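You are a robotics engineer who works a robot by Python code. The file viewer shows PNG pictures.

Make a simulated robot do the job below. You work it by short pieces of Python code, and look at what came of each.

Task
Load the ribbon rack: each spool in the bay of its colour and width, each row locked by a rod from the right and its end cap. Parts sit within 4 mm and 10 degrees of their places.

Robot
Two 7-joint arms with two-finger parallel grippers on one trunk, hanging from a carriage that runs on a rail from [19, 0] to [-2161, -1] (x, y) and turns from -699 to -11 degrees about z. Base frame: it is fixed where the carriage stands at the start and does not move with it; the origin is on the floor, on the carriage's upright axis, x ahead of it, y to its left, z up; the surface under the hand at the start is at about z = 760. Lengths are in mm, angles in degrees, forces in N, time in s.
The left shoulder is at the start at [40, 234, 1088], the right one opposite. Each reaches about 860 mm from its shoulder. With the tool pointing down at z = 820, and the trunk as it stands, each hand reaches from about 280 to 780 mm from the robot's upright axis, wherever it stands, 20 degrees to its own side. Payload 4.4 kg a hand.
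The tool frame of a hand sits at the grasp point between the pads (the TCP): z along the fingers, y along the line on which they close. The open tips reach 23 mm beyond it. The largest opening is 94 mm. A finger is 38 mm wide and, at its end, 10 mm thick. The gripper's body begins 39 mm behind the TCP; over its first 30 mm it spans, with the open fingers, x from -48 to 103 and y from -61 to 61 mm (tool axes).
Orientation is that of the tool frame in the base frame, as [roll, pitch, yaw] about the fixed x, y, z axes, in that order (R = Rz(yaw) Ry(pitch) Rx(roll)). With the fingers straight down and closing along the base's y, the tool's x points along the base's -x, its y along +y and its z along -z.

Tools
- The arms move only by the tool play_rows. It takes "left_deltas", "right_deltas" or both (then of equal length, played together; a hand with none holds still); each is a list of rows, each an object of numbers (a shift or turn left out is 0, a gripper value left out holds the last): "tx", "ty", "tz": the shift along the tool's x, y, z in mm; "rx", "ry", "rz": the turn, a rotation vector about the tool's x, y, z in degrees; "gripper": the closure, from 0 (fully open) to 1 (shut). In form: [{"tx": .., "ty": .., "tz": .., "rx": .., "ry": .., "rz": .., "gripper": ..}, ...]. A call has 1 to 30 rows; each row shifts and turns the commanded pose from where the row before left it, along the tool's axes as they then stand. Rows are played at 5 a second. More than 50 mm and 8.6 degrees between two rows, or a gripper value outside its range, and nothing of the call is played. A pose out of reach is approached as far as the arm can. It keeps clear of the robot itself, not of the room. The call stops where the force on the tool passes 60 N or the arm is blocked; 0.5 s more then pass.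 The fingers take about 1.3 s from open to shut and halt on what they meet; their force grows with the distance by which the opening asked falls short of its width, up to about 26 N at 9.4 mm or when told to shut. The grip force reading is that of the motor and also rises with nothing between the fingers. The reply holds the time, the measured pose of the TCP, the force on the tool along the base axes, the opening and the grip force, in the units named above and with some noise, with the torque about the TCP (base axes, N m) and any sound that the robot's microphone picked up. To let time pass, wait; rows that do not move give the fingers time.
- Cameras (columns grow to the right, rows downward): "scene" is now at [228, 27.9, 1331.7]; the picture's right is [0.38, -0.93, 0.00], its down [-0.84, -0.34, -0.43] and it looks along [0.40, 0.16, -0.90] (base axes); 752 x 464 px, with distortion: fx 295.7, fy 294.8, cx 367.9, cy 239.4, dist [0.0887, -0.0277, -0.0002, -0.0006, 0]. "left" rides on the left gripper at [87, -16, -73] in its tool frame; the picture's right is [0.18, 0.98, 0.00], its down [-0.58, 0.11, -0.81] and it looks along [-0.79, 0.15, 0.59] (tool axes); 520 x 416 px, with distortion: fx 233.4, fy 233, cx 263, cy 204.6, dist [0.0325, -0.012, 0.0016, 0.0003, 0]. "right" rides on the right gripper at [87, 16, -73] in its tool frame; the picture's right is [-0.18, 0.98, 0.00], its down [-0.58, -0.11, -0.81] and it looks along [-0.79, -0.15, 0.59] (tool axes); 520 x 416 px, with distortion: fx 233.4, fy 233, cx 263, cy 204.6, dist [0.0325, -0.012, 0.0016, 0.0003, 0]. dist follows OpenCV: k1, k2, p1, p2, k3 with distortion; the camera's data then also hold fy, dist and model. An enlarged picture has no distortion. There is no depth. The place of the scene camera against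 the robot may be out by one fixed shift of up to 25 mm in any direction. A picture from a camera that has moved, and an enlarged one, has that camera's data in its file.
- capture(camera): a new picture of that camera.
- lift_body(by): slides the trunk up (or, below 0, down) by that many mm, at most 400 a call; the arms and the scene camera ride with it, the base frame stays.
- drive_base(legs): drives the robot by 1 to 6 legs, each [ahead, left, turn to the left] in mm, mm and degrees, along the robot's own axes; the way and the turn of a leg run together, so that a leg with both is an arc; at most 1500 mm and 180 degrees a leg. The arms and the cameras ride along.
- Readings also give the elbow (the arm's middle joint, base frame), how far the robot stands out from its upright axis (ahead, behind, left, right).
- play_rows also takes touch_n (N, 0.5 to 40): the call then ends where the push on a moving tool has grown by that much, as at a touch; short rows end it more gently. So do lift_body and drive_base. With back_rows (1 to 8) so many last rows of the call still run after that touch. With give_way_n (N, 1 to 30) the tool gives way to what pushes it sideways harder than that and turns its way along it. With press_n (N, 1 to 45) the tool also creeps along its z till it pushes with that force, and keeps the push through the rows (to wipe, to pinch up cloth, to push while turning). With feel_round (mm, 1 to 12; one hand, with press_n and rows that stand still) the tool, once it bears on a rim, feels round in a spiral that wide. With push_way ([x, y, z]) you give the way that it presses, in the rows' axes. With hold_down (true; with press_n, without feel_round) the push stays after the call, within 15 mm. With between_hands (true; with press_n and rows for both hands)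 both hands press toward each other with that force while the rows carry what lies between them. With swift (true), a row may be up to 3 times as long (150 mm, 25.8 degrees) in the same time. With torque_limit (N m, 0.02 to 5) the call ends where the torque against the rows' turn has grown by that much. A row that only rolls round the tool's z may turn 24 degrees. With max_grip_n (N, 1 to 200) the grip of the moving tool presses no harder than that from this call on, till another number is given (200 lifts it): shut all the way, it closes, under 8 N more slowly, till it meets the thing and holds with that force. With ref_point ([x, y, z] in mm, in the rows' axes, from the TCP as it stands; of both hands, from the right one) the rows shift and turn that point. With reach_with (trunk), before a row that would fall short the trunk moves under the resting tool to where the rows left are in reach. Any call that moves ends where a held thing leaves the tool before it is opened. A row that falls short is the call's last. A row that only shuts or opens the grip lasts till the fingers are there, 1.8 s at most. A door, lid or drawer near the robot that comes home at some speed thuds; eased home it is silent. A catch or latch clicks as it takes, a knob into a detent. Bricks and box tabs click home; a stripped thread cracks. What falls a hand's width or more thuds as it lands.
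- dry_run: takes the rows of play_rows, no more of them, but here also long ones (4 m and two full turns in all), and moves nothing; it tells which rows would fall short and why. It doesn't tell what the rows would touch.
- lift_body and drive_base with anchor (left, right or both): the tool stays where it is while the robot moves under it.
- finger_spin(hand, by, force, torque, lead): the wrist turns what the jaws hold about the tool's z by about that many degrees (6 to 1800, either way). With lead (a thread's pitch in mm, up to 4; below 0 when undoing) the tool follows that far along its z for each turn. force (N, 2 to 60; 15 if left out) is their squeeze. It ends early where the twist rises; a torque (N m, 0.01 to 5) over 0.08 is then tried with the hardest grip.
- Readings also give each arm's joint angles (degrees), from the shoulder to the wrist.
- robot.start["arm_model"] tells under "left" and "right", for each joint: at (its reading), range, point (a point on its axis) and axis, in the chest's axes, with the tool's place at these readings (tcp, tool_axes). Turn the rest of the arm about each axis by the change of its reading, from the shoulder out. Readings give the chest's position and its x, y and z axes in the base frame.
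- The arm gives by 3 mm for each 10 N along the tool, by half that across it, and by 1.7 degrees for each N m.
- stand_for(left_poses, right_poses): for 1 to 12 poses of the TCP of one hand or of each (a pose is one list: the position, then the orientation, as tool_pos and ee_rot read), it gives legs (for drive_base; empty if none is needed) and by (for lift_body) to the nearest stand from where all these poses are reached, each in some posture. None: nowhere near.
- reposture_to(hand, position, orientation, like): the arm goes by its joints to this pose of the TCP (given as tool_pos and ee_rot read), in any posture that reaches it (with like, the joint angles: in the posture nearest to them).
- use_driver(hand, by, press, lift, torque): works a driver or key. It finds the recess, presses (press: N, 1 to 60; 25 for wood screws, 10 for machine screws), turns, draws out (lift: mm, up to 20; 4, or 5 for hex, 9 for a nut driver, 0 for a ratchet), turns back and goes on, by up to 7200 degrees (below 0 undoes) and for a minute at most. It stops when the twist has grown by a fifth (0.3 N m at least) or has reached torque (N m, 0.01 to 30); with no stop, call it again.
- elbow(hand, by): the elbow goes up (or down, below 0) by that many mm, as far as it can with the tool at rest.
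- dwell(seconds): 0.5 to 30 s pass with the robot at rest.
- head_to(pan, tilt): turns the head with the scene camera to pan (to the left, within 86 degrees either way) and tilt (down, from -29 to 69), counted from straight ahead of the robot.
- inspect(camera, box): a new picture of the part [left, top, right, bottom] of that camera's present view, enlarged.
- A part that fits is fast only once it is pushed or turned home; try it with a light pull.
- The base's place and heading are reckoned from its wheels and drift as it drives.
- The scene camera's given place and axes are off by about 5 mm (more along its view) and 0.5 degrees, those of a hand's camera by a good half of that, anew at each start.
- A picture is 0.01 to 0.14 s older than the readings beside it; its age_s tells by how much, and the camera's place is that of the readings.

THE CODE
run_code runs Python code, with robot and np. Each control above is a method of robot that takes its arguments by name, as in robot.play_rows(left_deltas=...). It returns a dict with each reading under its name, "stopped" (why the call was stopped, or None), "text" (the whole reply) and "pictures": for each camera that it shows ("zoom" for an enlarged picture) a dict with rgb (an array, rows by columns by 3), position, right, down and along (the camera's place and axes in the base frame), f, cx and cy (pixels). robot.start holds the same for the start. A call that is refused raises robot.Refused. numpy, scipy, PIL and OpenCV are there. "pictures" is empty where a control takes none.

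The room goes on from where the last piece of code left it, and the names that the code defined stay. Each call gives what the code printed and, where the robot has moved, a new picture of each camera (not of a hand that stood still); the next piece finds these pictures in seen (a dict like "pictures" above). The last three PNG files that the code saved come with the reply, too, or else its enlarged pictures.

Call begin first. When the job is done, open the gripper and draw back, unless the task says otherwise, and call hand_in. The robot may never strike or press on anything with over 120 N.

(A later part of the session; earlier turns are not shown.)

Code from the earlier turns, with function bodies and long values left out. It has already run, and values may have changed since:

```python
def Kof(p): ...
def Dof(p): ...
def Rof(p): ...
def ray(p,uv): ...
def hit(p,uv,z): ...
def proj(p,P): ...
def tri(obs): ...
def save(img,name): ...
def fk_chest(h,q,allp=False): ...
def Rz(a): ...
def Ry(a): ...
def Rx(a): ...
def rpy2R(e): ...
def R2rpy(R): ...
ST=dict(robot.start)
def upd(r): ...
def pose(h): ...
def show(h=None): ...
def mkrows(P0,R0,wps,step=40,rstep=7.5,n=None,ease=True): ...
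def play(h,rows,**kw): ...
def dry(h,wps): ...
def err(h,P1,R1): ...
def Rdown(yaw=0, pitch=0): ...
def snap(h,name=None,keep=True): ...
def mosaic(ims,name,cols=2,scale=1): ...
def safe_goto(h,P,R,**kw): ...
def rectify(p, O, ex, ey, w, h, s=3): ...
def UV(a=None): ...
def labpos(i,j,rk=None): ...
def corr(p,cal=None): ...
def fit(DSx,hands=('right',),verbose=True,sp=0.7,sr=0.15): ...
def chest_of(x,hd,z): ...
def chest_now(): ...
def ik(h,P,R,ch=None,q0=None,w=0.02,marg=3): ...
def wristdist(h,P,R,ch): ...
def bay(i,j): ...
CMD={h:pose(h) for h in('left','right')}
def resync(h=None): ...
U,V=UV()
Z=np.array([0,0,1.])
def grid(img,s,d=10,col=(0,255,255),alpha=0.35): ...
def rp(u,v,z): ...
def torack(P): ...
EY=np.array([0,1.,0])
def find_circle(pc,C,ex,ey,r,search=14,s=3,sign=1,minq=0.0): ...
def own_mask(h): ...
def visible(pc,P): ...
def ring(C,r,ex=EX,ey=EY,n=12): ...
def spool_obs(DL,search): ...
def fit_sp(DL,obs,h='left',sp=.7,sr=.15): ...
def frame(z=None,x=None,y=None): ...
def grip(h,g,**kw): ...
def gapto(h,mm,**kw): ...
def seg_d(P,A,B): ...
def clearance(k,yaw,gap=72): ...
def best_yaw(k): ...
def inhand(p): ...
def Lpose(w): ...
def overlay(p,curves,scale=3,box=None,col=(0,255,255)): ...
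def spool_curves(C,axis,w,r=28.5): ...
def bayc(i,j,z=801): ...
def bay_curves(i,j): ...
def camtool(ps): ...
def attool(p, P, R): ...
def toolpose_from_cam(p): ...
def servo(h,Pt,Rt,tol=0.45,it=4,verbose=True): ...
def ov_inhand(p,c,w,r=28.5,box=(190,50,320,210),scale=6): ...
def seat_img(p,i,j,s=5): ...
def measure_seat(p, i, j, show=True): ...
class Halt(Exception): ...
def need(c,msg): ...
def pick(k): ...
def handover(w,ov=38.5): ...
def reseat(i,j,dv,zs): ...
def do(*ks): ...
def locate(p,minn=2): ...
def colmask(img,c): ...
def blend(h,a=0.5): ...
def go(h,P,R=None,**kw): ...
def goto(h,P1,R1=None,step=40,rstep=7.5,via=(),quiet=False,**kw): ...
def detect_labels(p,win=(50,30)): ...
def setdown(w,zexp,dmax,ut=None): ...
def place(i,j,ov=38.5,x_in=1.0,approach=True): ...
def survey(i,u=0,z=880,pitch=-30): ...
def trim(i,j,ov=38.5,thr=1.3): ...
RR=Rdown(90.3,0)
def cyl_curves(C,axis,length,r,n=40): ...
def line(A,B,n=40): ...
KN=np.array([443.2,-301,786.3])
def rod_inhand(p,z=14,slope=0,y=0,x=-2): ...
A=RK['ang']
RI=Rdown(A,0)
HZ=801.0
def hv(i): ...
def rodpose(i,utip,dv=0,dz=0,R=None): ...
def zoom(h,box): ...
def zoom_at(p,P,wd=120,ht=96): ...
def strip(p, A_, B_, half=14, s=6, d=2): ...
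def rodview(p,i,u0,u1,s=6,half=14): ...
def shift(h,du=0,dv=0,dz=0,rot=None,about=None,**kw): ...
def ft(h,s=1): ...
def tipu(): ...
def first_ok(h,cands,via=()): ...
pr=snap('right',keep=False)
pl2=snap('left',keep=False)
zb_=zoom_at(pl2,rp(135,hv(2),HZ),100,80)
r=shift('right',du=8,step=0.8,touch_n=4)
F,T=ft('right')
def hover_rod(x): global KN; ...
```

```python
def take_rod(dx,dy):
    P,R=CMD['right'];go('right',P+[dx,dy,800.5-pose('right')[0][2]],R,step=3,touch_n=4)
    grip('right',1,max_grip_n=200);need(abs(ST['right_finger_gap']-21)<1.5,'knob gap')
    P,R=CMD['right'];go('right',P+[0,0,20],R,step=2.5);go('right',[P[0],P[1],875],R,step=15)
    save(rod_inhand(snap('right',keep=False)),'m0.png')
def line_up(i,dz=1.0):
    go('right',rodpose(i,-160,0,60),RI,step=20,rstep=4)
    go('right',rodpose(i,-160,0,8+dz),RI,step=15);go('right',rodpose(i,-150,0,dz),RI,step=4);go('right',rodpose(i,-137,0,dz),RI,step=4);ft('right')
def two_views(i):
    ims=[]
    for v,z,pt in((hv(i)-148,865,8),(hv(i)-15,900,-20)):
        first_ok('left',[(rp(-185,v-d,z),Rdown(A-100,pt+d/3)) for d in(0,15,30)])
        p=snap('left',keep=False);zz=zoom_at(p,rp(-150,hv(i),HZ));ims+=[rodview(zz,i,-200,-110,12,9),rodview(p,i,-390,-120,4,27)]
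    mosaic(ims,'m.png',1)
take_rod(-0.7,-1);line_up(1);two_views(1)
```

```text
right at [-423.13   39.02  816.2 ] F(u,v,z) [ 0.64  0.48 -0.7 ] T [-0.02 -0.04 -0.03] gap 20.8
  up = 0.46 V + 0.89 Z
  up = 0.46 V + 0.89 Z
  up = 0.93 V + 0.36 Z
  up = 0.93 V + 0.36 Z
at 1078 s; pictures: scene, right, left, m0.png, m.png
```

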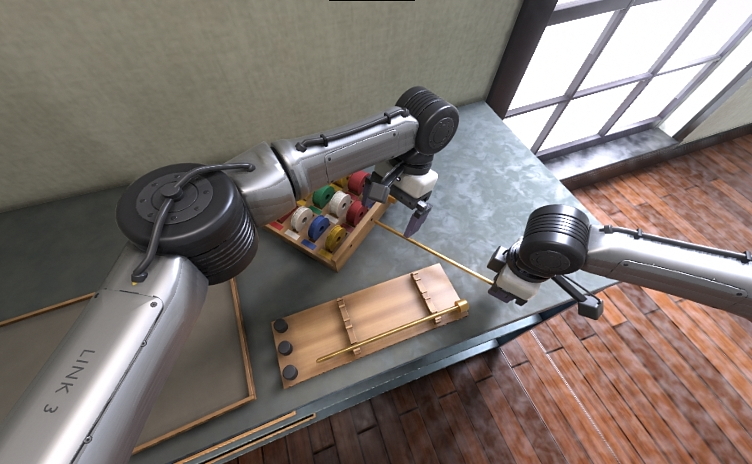

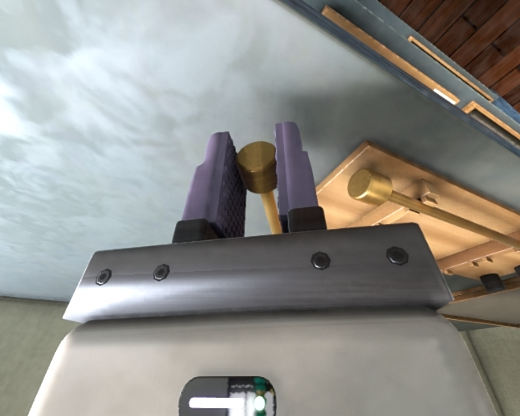

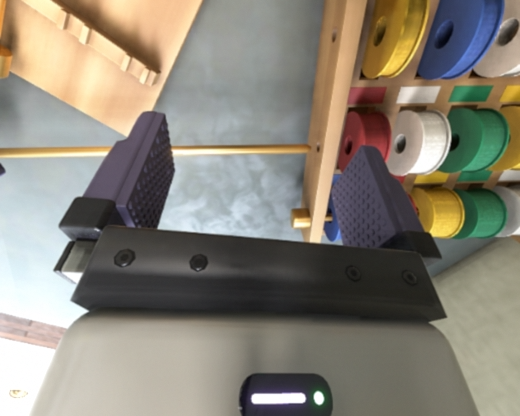

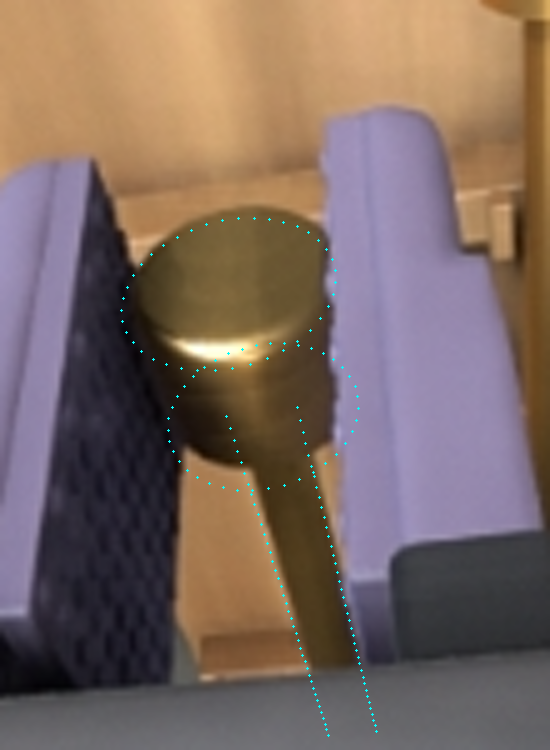

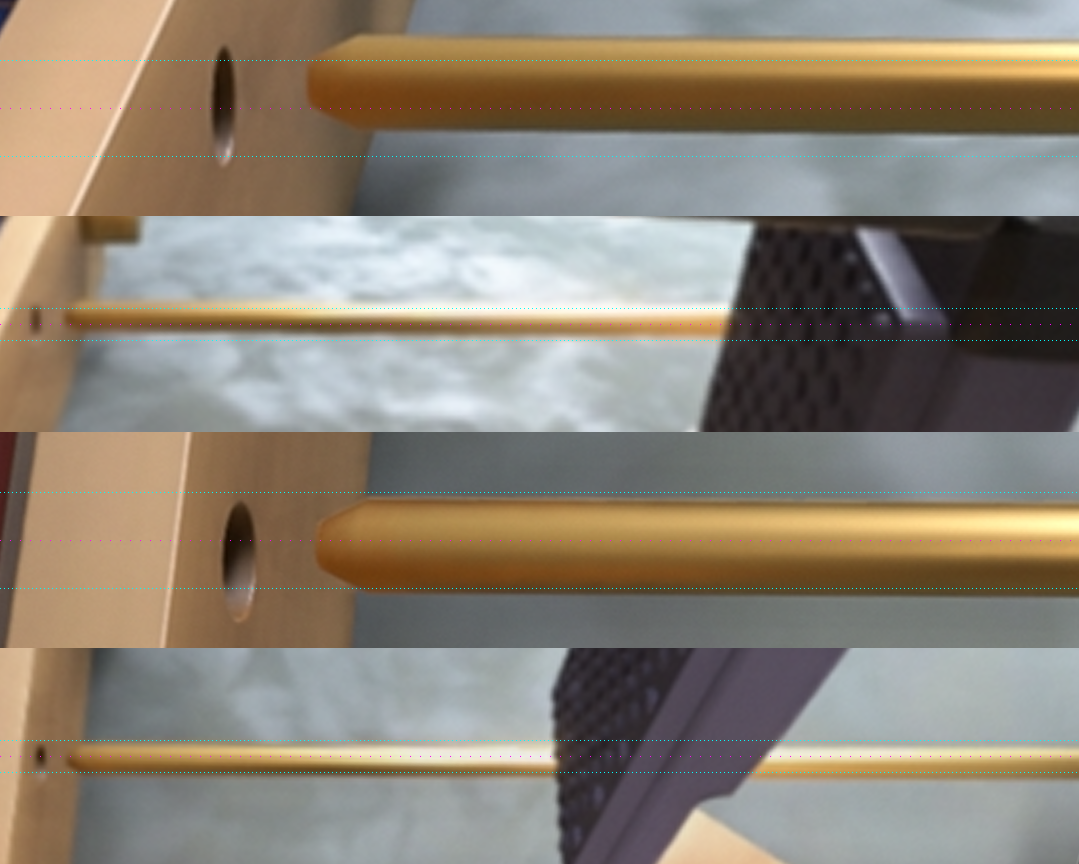

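```python
shift('right',dv=-.5,dz=-.2,rot=-0.35*V);shift('right',du=3,step=1.5);ft('right')
p=snap('left',keep=False);zz=zoom_at(p,rp(-150,hv(1),HZ));ims=[rodview(zz,1,-200,-110,12,9)]
r=shift('right',du=22,step=2,touch_n=3);print(r['stopped']);ft('right')
p=snap('left',keep=False);zz=zoom_at(p,rp(-150,hv(1),HZ));ims+=[rodview(zz,1,-200,-110,12,9),rodview(p,1,-390,-120,4,27)]
mosaic(ims,'m.png',1)
```

```text
right at [-419.43   38.44  816.9 ] F(u,v,z) [-1.16  0.37 -0.2 ] T [ 0.02 -0.07  0.03] gap 20.8
  up = 0.93 V + 0.36 Z
None
  right at [-397.88   37.82  816.2 ] F(u,v,z) [ 0.85 -1.12 -0.3 ] T [0.03 0.01 0.03] gap 20.8
  up = 0.93 V + 0.36 Z
  up = 0.93 V + 0.36 Z
at 1085 s; pictures: scene, right, m.png
```

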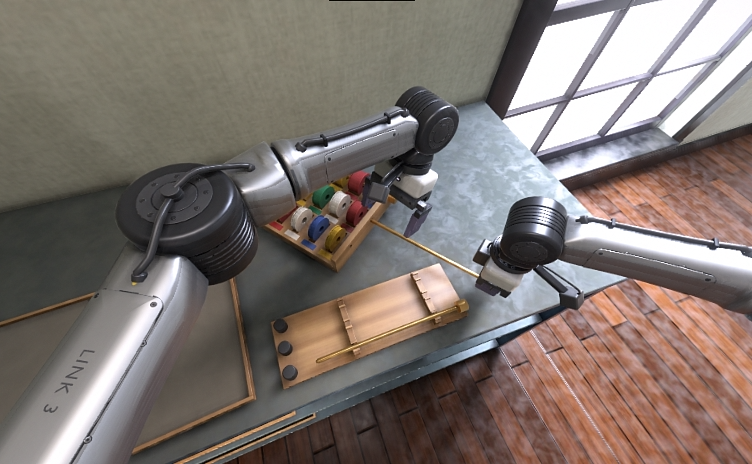

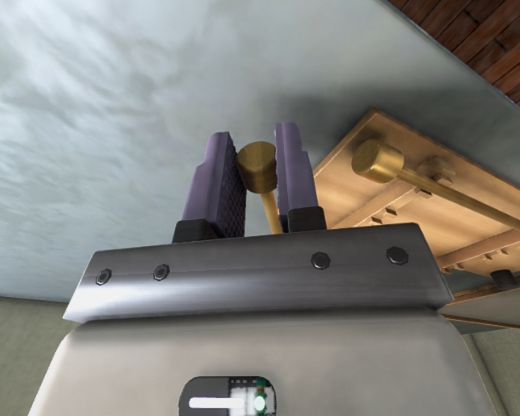

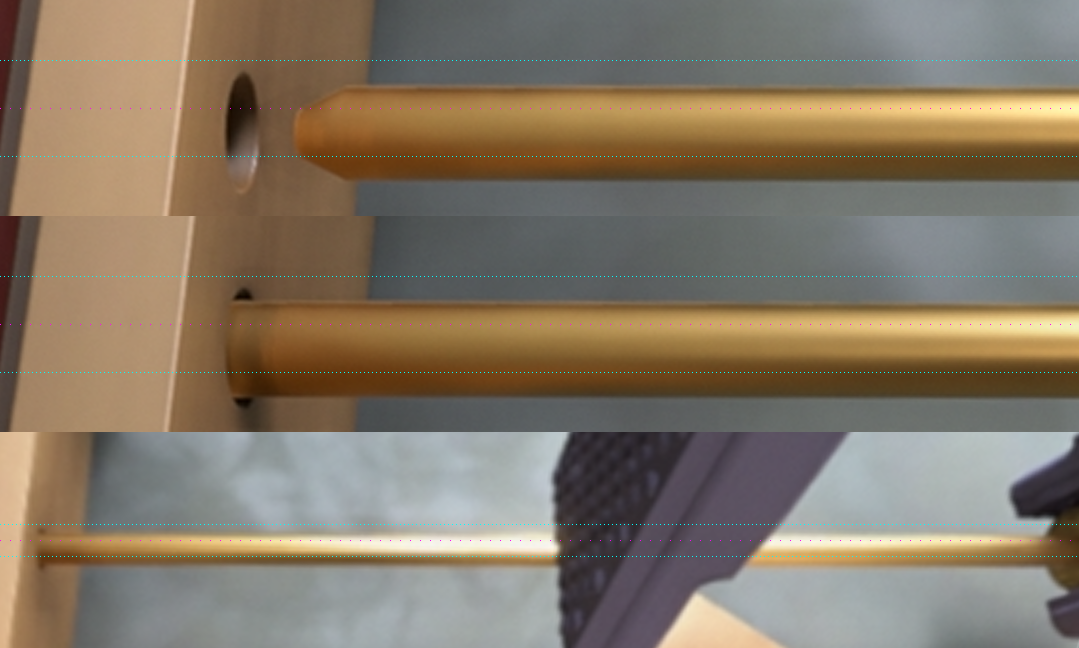

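```python
def relieve(h='right'):
    F,T=ft(h)
    if np.hypot(F[1],F[2])>1.8: shift(h,dv=np.clip(F[1]*.25,-.8,.8),dz=np.clip(F[2]*.25,-.8,.8))
    return F
def thread(i,stages=(-60,-15,30,75,114,124,133)):
    for ut in stages:
        for n in range(3):
            r=shift('right',du=ut-tipu(),step=3 if ut<100 else 1.5,touch_n=3.5);F=relieve()
            if not r['stopped']:break
            print('  stop at tip',tipu());need(np.hypot(F[1],F[2])>1.8 and n<2,'blocked')
def home_rod(i):
    gapto('right',30);shift('right',du=-13,dz=-.5,step=4);grip('right',1,max_grip_n=200)
    r=shift('right',du=10,step=1.5,touch_n=6);relieve()
    r=shift('right',du=10,step=0.7,touch_n=5);print(r['stopped']);F,T=ft('right')
    p=snap('left',keep=False);zz=zoom_at(p,rp(135,hv(i),HZ),100,80);save(rodview(zz,i,110,170,14),'m2.png')
    if F[0]<-2.5: shift('right',du=(F[0]+1)/2.2)
    gapto('right',36);shift('right',du=-3);shift('right',dz=55,step=12)
first_ok('left',[(rp(115,hv(1)-60-d,885),Rdown(A-90,-5)) for d in(0,20)],via=[(rp(-120,0,915),Rdown(A-95,-8))])
try:
    thread(1);home_rod(1)
except Halt as e:print('HALT',e)
```

```text
right at [-345.84   37.33  816.  ] F(u,v,z) [ 0.42 -0.06 -0.7 ] T [-0.02 -0.06  0.  ] gap 20.8
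  right at [-301.65   39.43  815.6 ] F(u,v,z) [-0.66 -0.12 -1.  ] T [-0.04 -0.07  0.  ] gap 20.8
  right at [-255.92   37.68  815.3 ] F(u,v,z) [0.58 0.06 0.2 ] T [0.04 0.   0.  ] gap 20.8
  right at [-211.28   38.36  815.8 ] F(u,v,z) [-0.38  0.34  0.9 ] T [-0.01  0.02  0.  ] gap 20.8
  right at [-174.18   38.73  816.7 ] F(u,v,z) [ 0.12  0.34 -1.5 ] T [ 0.03 -0.07  0.01] gap 20.8
  stop at tip 112.30500728175757
HALT blocked
at 1113 s; pictures: scene, right, left
```

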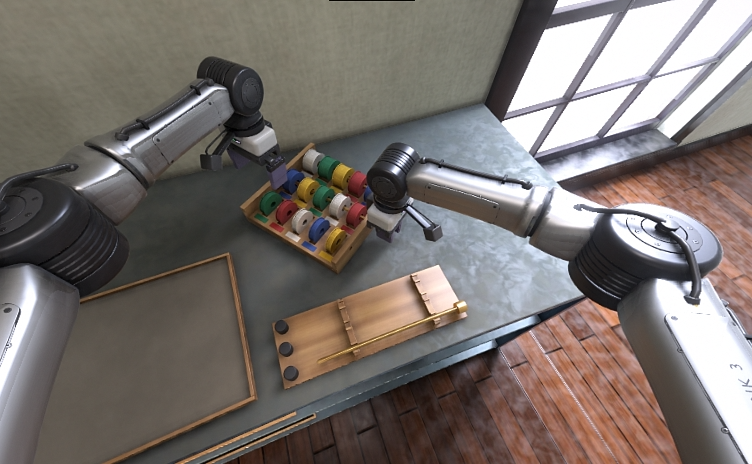

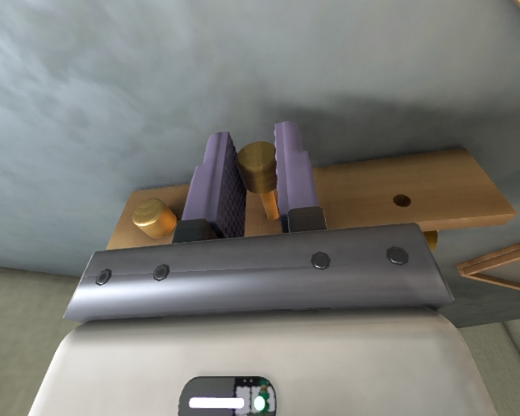

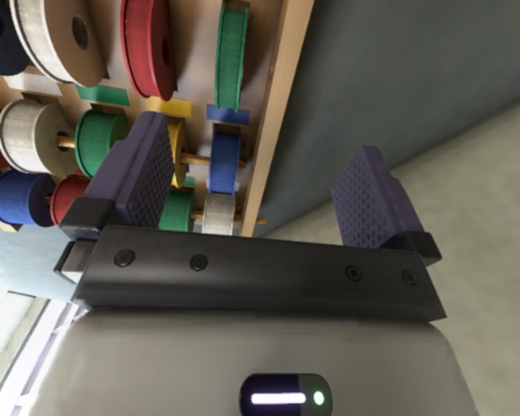

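```python
p=snap('left',keep=False);zz=zoom_at(p,rp(112,hv(1),HZ),100,80);save(zz['rgb'],'z.png');save(rodview(zz,1,70,140,14),'m2.png')
```

```text
up = 0.77 V + 0.64 Z
at 1114 s; pictures: scene, z.png, m2.png
```

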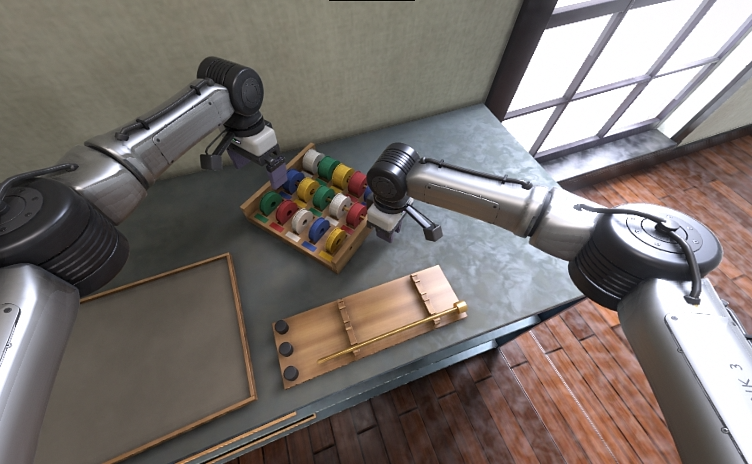

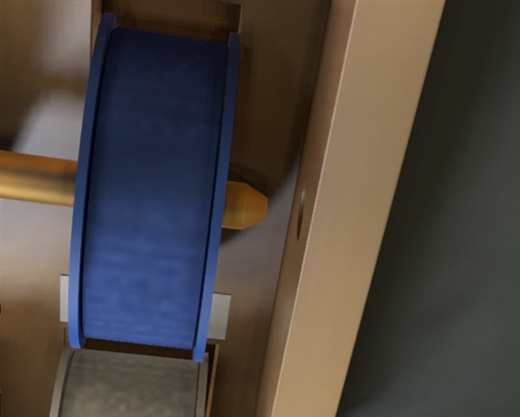

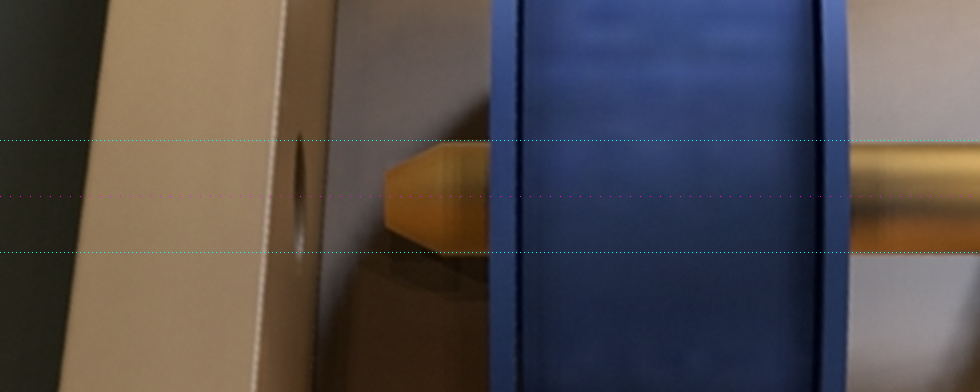

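```python
def thread(i,stages=(-60,-15,30,75,114,124,133)):
    for ut in stages:
        for n in range(3):
            r=shift('right',du=ut-tipu(),step=3 if ut<100 else 1.5,touch_n=4 if ut<100 else 5);F=relieve()
            if not r['stopped']:break
            print('  stop at tip',tipu());need(F[0]>-2.5 and n<2,'blocked')
shift('right',dz=-.4)
try:
    thread(1,(124,133));home_rod(1);go('left',rp(60,-120,920),Rdown(A-90,0));hover_rod(356.2)
except Halt as e:print('HALT',e)
```

```text
right at [-161.59   39.48  814.7 ] F(u,v,z) [-0.32 -0.24  2.9 ] T [-0.01  0.02 -0.02] gap 20.8
  right at [-154.02   38.94  816.3 ] F(u,v,z) [ 0.28  0.46 -0.7 ] T [ 0.02 -0.06 -0.05] gap 20.8
  right at [-156.24   38.39  816.6 ] F(u,v,z) [0.2 0.9 2.7] T [0.02 0.   0.03] gap 20.8
stopped in row 10 (right hand): the force on the tool changed by as much as was asked; the commanded pose now lies on the row's line, as far along as the tool got
  right at [-152.51   39.58  816.2 ] F(u,v,z) [-3.38 -0.18  0.8 ] T [ 0.01 -0.05  0.  ] gap 20.8
  up = 0.77 V + 0.64 Z
right [ 356.4 -302.9  828.5] [-179.6    0.3  -89.7] F [-0.3  0.1 -1. ] gap 36.0 gf 0.1 q [ 80.  45. -95. 121.  78. -83. -33.]
at 1137 s; pictures: scene, right, left, m2.png, m.png
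```

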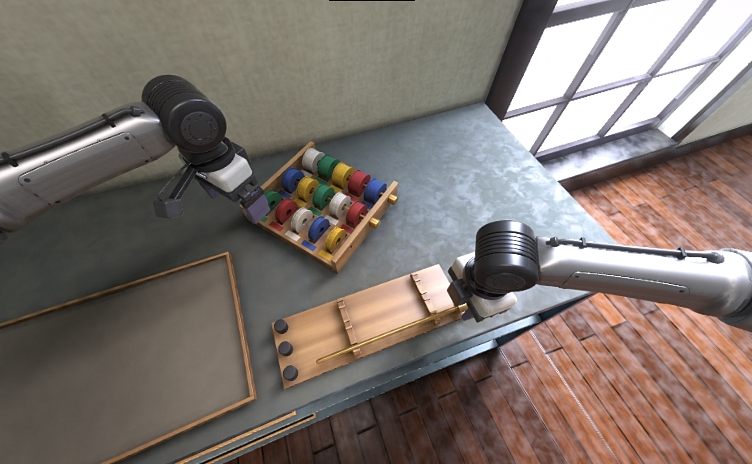

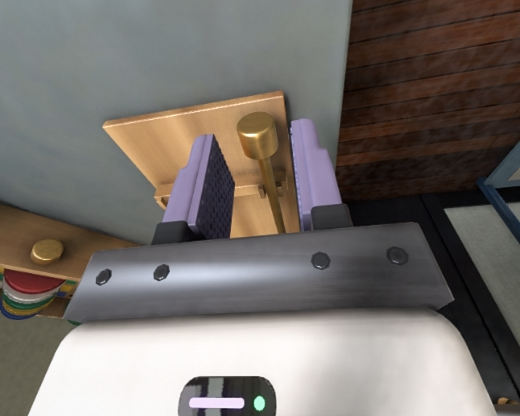

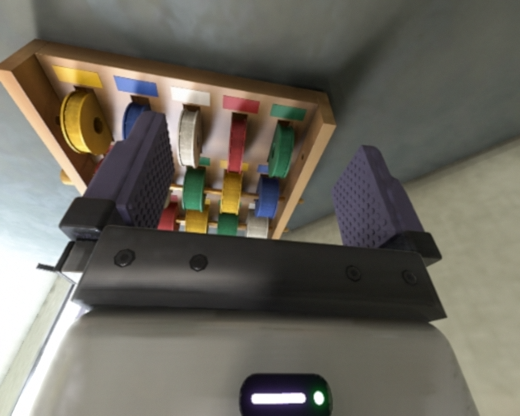

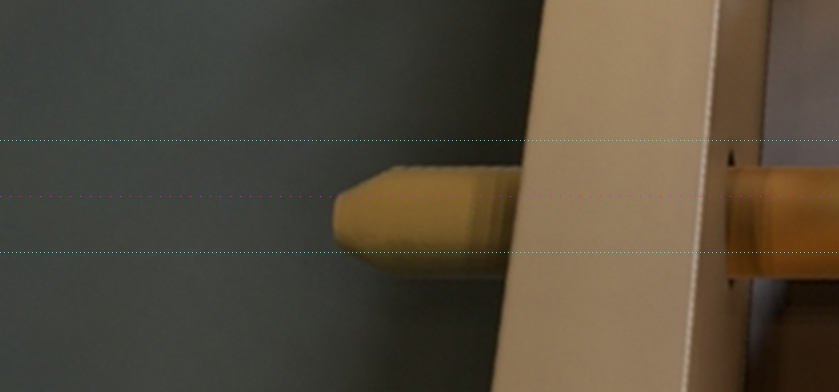

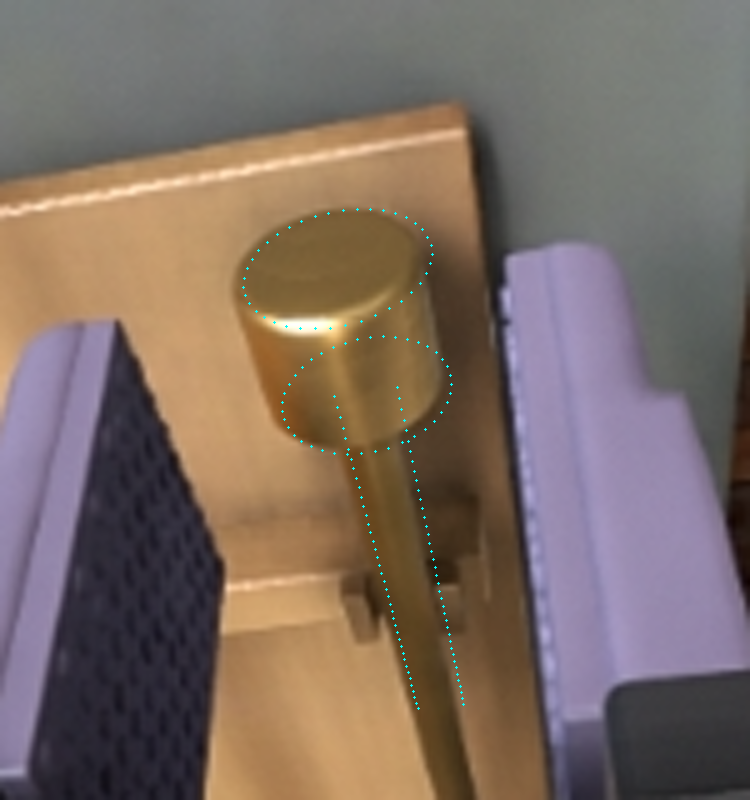

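```python
take_rod(0.7,-0.7);line_up(0,0.8);two_views(0)
```

```text
right at [-423.36  -41.68  815.9 ] F(u,v,z) [ 0.38 -0.34 -0.8 ] T [ 0.03 -0.08 -0.02] gap 20.8
  up = 0.46 V + 0.89 Z
  up = 0.46 V + 0.89 Z
  up = 0.94 V + 0.35 Z
  up = 0.94 V + 0.35 Z
at 1156 s; pictures: scene, right, left, m0.png, m.png
```

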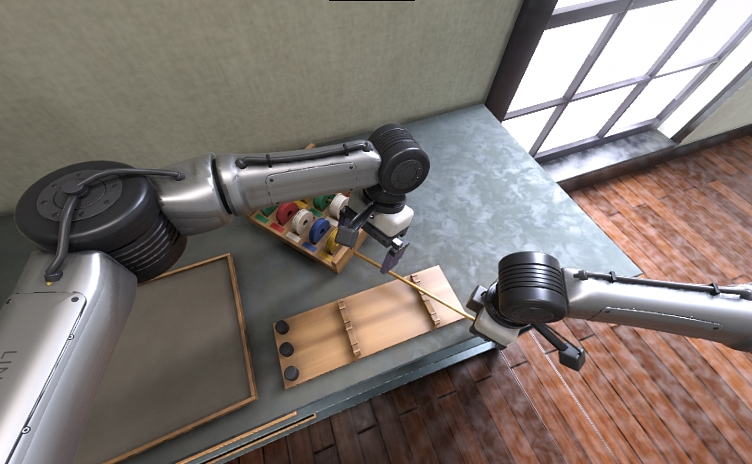

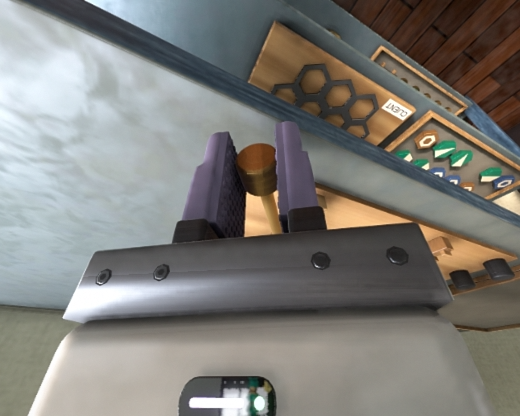

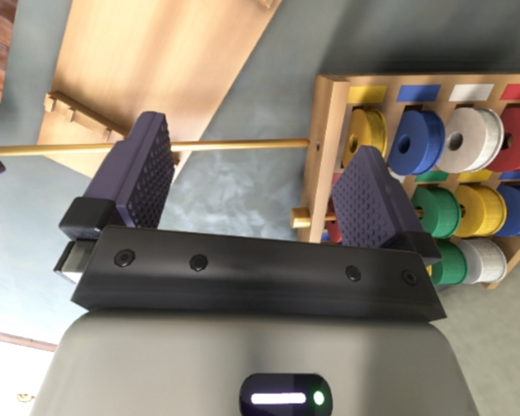

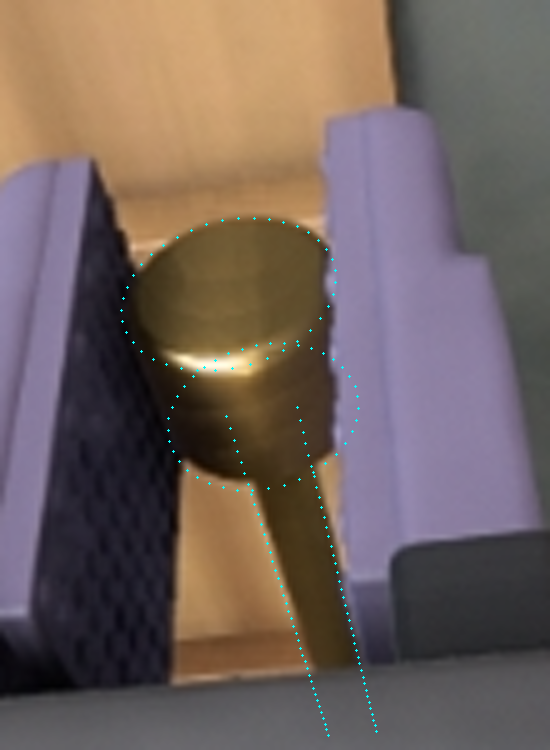

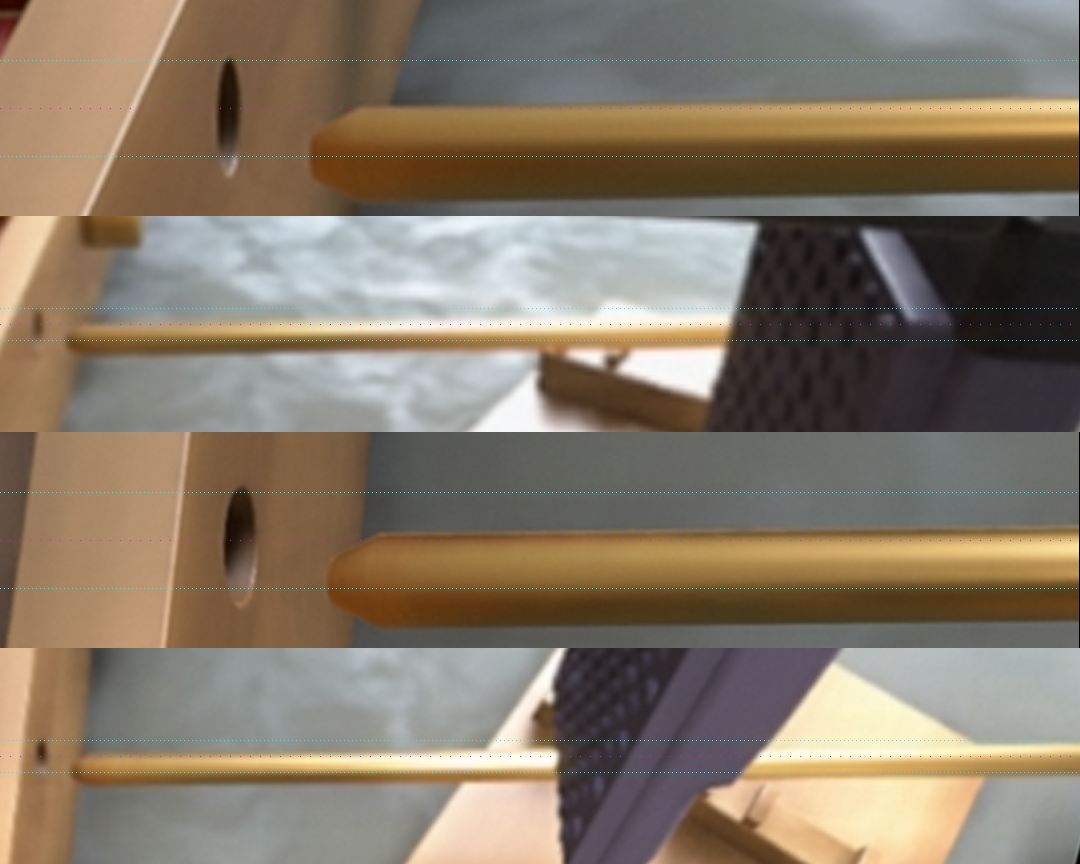

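```python
shift('right',dz=-.1,rot=0.52*V-0.42*Z);shift('right',du=2,step=1);ft('right');two_views(0)
```

```text
right at [-421.22  -42.69  816.3 ] F(u,v,z) [-0.26 -0.32 -0.6 ] T [-0.01 -0.07  0.04] gap 20.8
  up = 0.46 V + 0.89 Z
  up = 0.46 V + 0.89 Z
  up = 0.94 V + 0.35 Z
  up = 0.94 V + 0.35 Z
at 1162 s; pictures: scene, m.png
```

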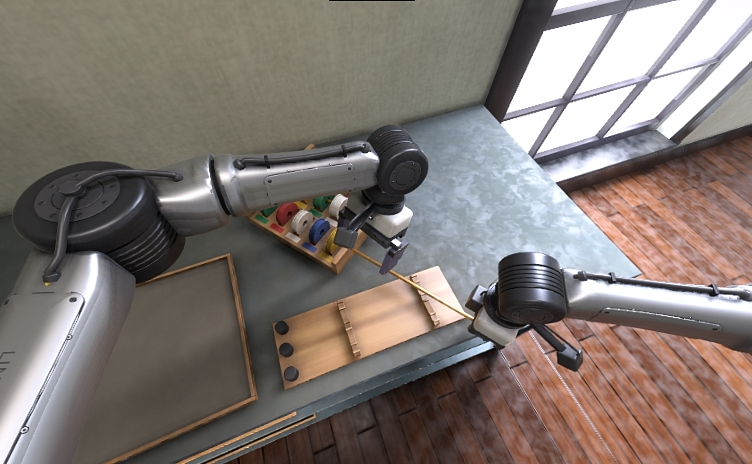

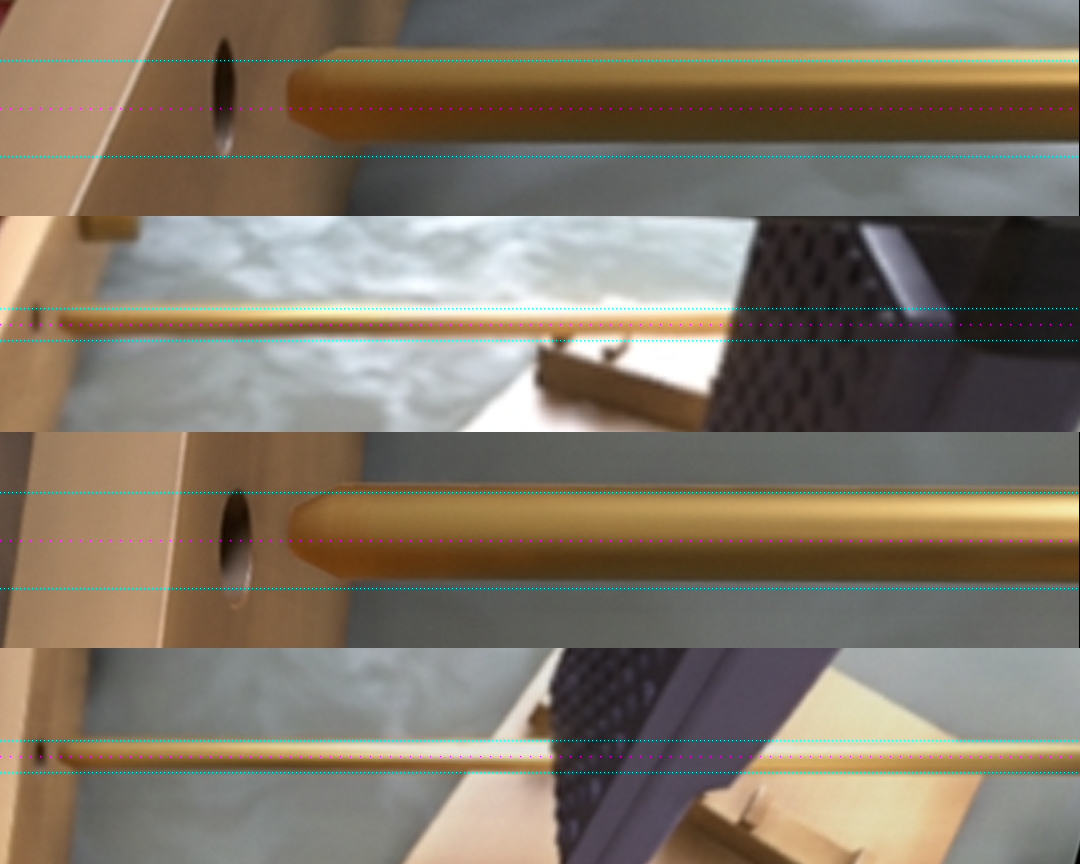

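```python
shift('right',dv=-.6,dz=.6,rot=0.25*Z);shift('right',du=1.5,step=1);ft('right')
p=snap('left',keep=False);zz=zoom_at(p,rp(-150,hv(0),HZ));mosaic([rodview(zz,0,-200,-110,12,9),rodview(p,0,-390,-120,4,27)],'m.png',1)
```

```text
right at [-418.98  -42.5   815.5 ] F(u,v,z) [ 0.36  0.02 -0.6 ] T [-0.01 -0.09 -0.02] gap 20.8
  up = 0.94 V + 0.35 Z
  up = 0.94 V + 0.35 Z
at 1165 s; pictures: scene, m.png
```

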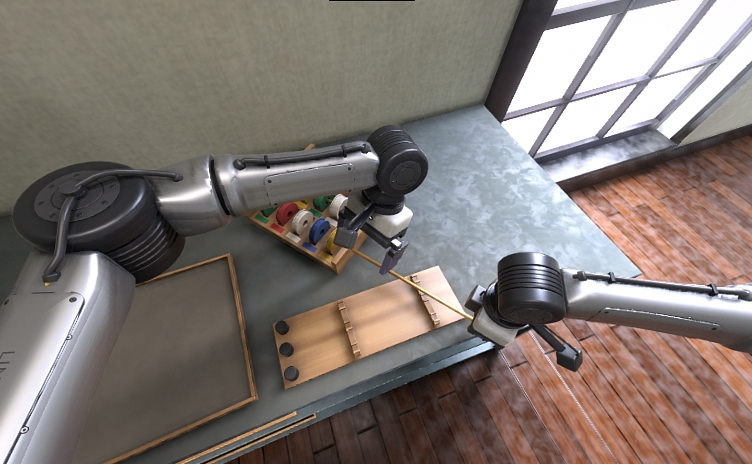

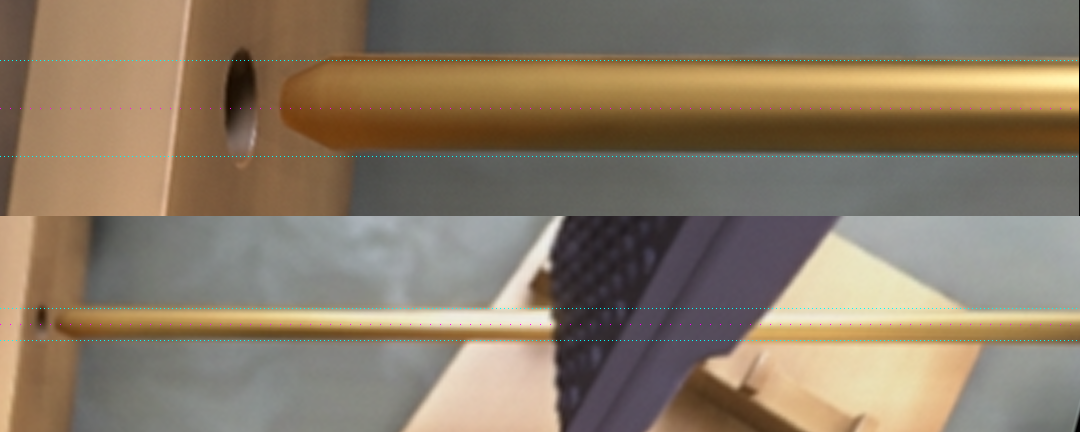

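```python
try:
    r=shift('right',du=22,step=2,touch_n=3);need(not r['stopped'],'entry');ft('right')
    first_ok('left',[(rp(115,hv(0)-50-d,885),Rdown(A-90,-5)) for d in(0,20)],via=[(rp(-120,-70,915),Rdown(A-95,-8))])
    thread(0);home_rod(0)
except Halt as e:print('HALT',e)
```

```text
right at [-398.68  -42.81  815.5 ] F(u,v,z) [-0.76  0.18 -1.1 ] T [ 0.01 -0.06 -0.04] gap 20.8
  right at [-345.26  -42.63  817.4 ] F(u,v,z) [-0.08 -0.06 -0.9 ] T [-0.02 -0.02 -0.01] gap 20.8
  right at [-301.48  -41.97  815.8 ] F(u,v,z) [-0.58 -0.56 -1.1 ] T [-0.02 -0.1  -0.01] gap 20.8
  right at [-255.98  -42.26  817.2 ] F(u,v,z) [ 0.06 -0.08 -0.7 ] T [-0.01 -0.06  0.03] gap 20.8
  right at [-210.08  -42.26  818.9 ] F(u,v,z) [-0.01  1.5  -2.9 ] T [ 0.01 -0.22  0.01] gap 20.8
  right at [-171.99  -40.38  815.8 ] F(u,v,z) [-0.32 -0.24 -2.8 ] T [ 0.01 -0.07  0.  ] gap 20.8
  right at [-168.06  -40.93  815.9 ] F(u,v,z) [-0.62 -0.34 -1.1 ] T [ 0.02 -0.07  0.02] gap 20.8
  stop at tip 118.57139149393795
  right at [-168.    -41.01  815.9 ] F(u,v,z) [-2.34 -0.39 -2.2 ] T [ 0.01 -0.    0.04] gap 20.8
  stop at tip 118.61012714143115
  right at [-167.66  -41.12  815.9 ] F(u,v,z) [-2.67 -1.27 -1.6 ] T [ 0.03 -0.08  0.  ] gap 20.8
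  stop at tip 118.95066536802256
HALT blocked
at 1205 s; pictures: scene, right, left
```

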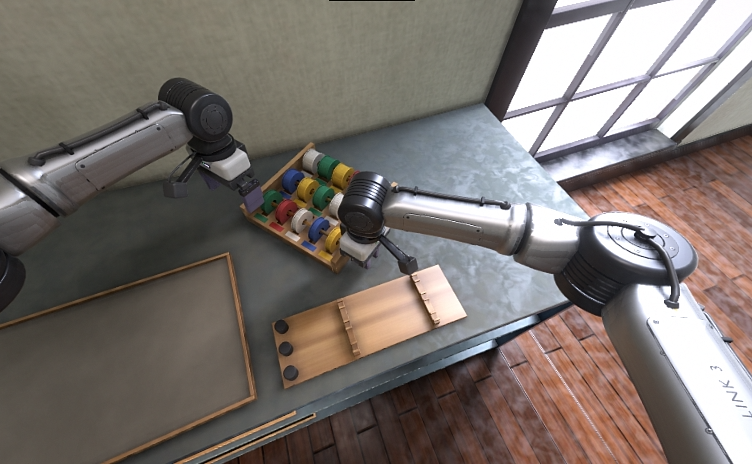

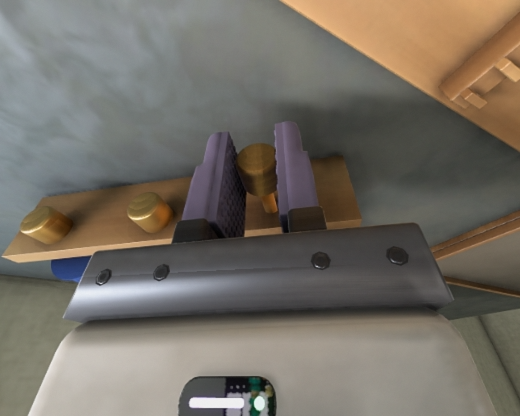

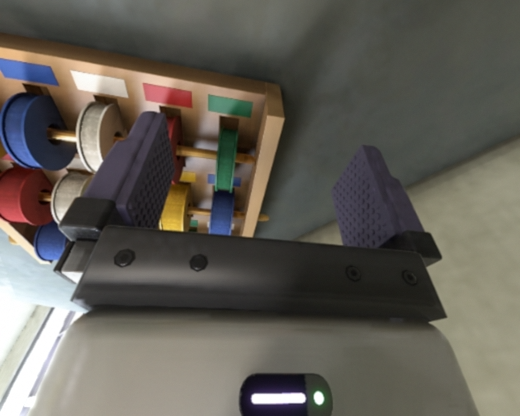

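```python
shift('right',du=-4.5,step=1.5);ft('right')
def tip_views(i):
    ims=[]
    for P,R in((rp(95,hv(i)-110,850),Rdown(A-80,10)),(rp(95,hv(i)+5,890),Rdown(A-85,-28))):
        go('left',P,R,via=[(CMD['left'][0]+[0,0,15],CMD['left'][1])])
        p=snap('left',keep=False);zz=zoom_at(p,rp(110,hv(i),HZ),100,80);ims.append(rodview(zz,i,60,130,14))
    mosaic(ims,'m.png',1)
tip_views(0)
```

```text
right at [-169.76  -41.33  816.2 ] F(u,v,z) [-0.16  0.88 -0.6 ] T [-0.05 -0.02 -0.01] gap 20.8
  up = 0.46 V + 0.89 Z
  up = 0.98 V + 0.18 Z
at 1212 s; pictures: scene, left, m.png
```

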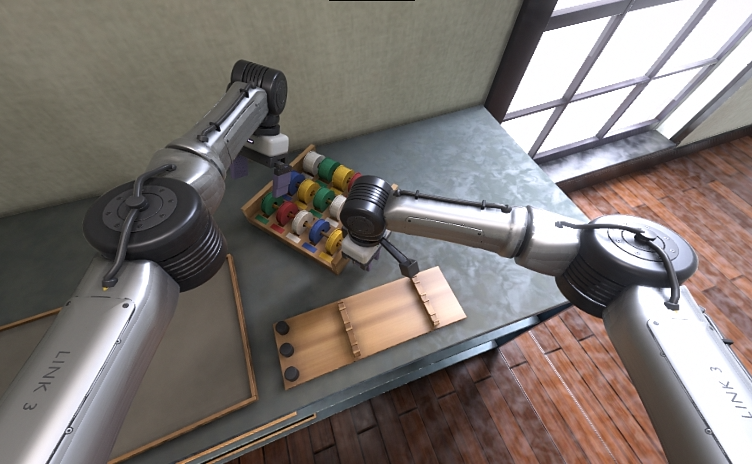

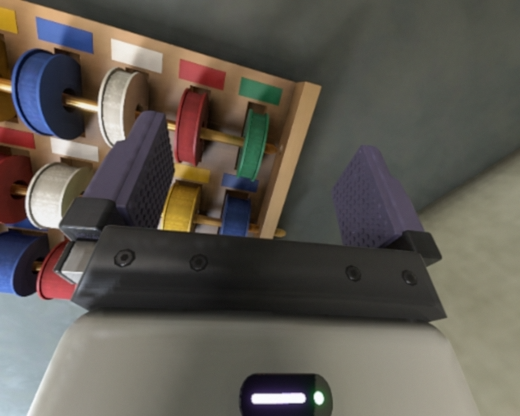

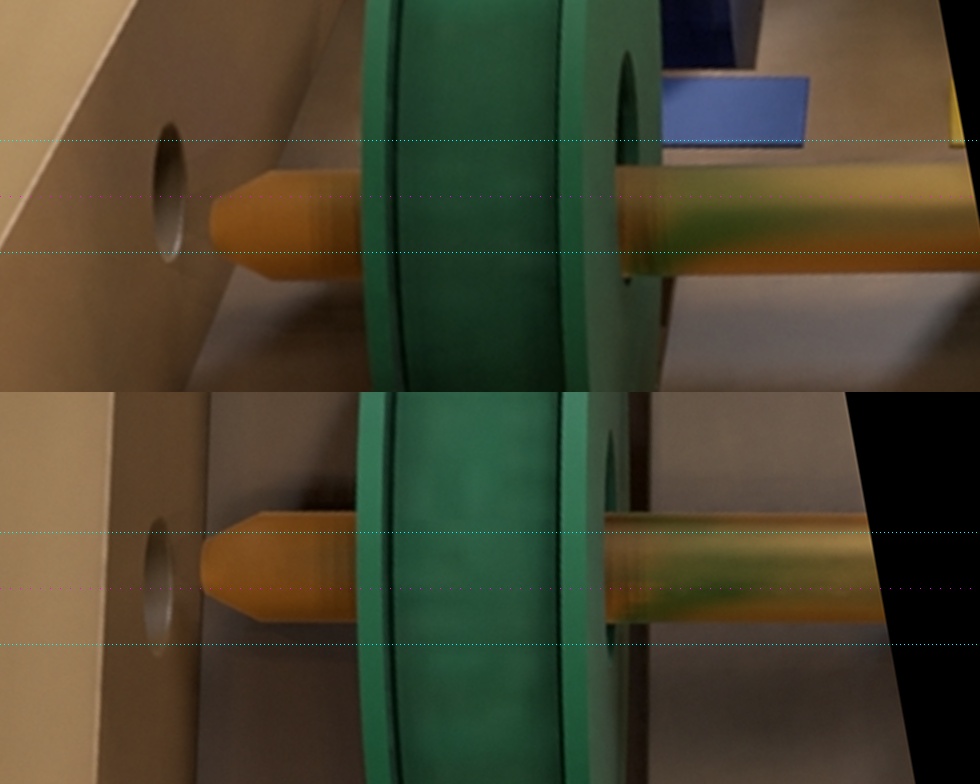

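```python
shift('right',rot=0.9*V+0.45*Z,about=np.array([-46,0,14.]),rstep=.35);ft('right')
tip_views(0)
```

```text
right at [-171.11  -40.72  816.2 ] F(u,v,z) [-0.34  0.12 -0.7 ] T [-0.02 -0.06 -0.02] gap 20.8
  up = 0.46 V + 0.89 Z
  up = 0.98 V + 0.18 Z
at 1220 s; pictures: scene, m.png
```

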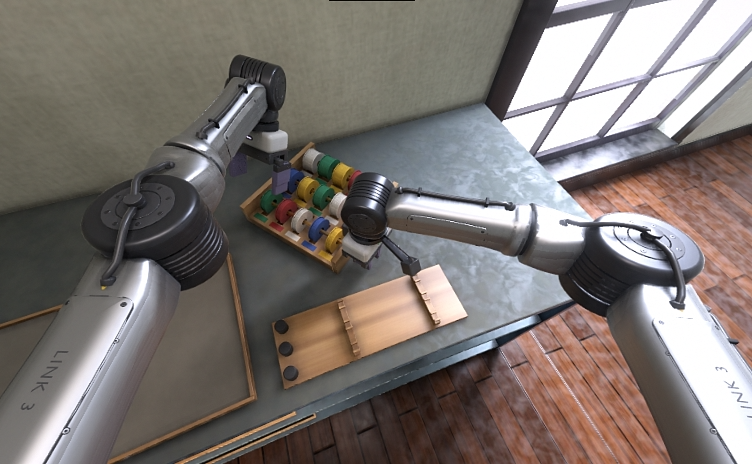

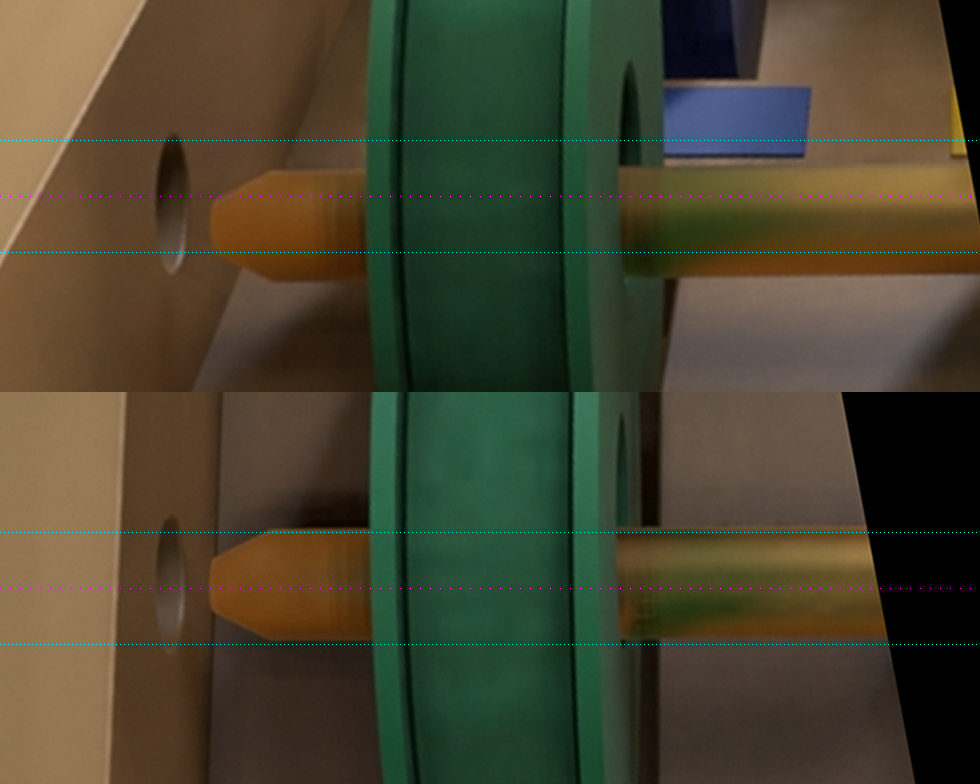

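```python
shift('right',rot=0.45*V+0.05*Z,about=np.array([-46,0,14.]),rstep=.25);ft('right')
try:
    thread(0,(124,133))
    go('left',rp(115,hv(0)-50,885),Rdown(A-90,-5));home_rod(0)
except Halt as e:print('HALT',e)
```

```text
right at [-170.86  -41.54  814.6 ] F(u,v,z) [-0.66 -0.12 -0.4 ] T [ 0.01 -0.05 -0.01] gap 20.8
  right at [-161.75  -40.66  814.4 ] F(u,v,z) [-0.05  1.22 -0.4 ] T [ 0.   -0.05  0.  ] gap 20.8
  right at [-151.4   -41.73  814.9 ] F(u,v,z) [ 0.16 -0.38 -2.2 ] T [ 0.01 -0.08  0.02] gap 20.8
  right at [-155.69  -40.21  815.1 ] F(u,v,z) [-0.34  0.62  0.3 ] T [ 0.01 -0.11 -0.02] gap 20.7
stopped in row 9 (right hand): the force on the tool changed by as much as was asked; the commanded pose now lies on the row's line, as far along as the tool got
  right at [-152.97  -40.16  814.3 ] F(u,v,z) [-3.79 -1.12  0.1 ] T [-0.03 -0.06 -0.02] gap 20.7
  up = 0.78 V + 0.62 Z
at 1241 s; pictures: scene, right, left, m2.png
```

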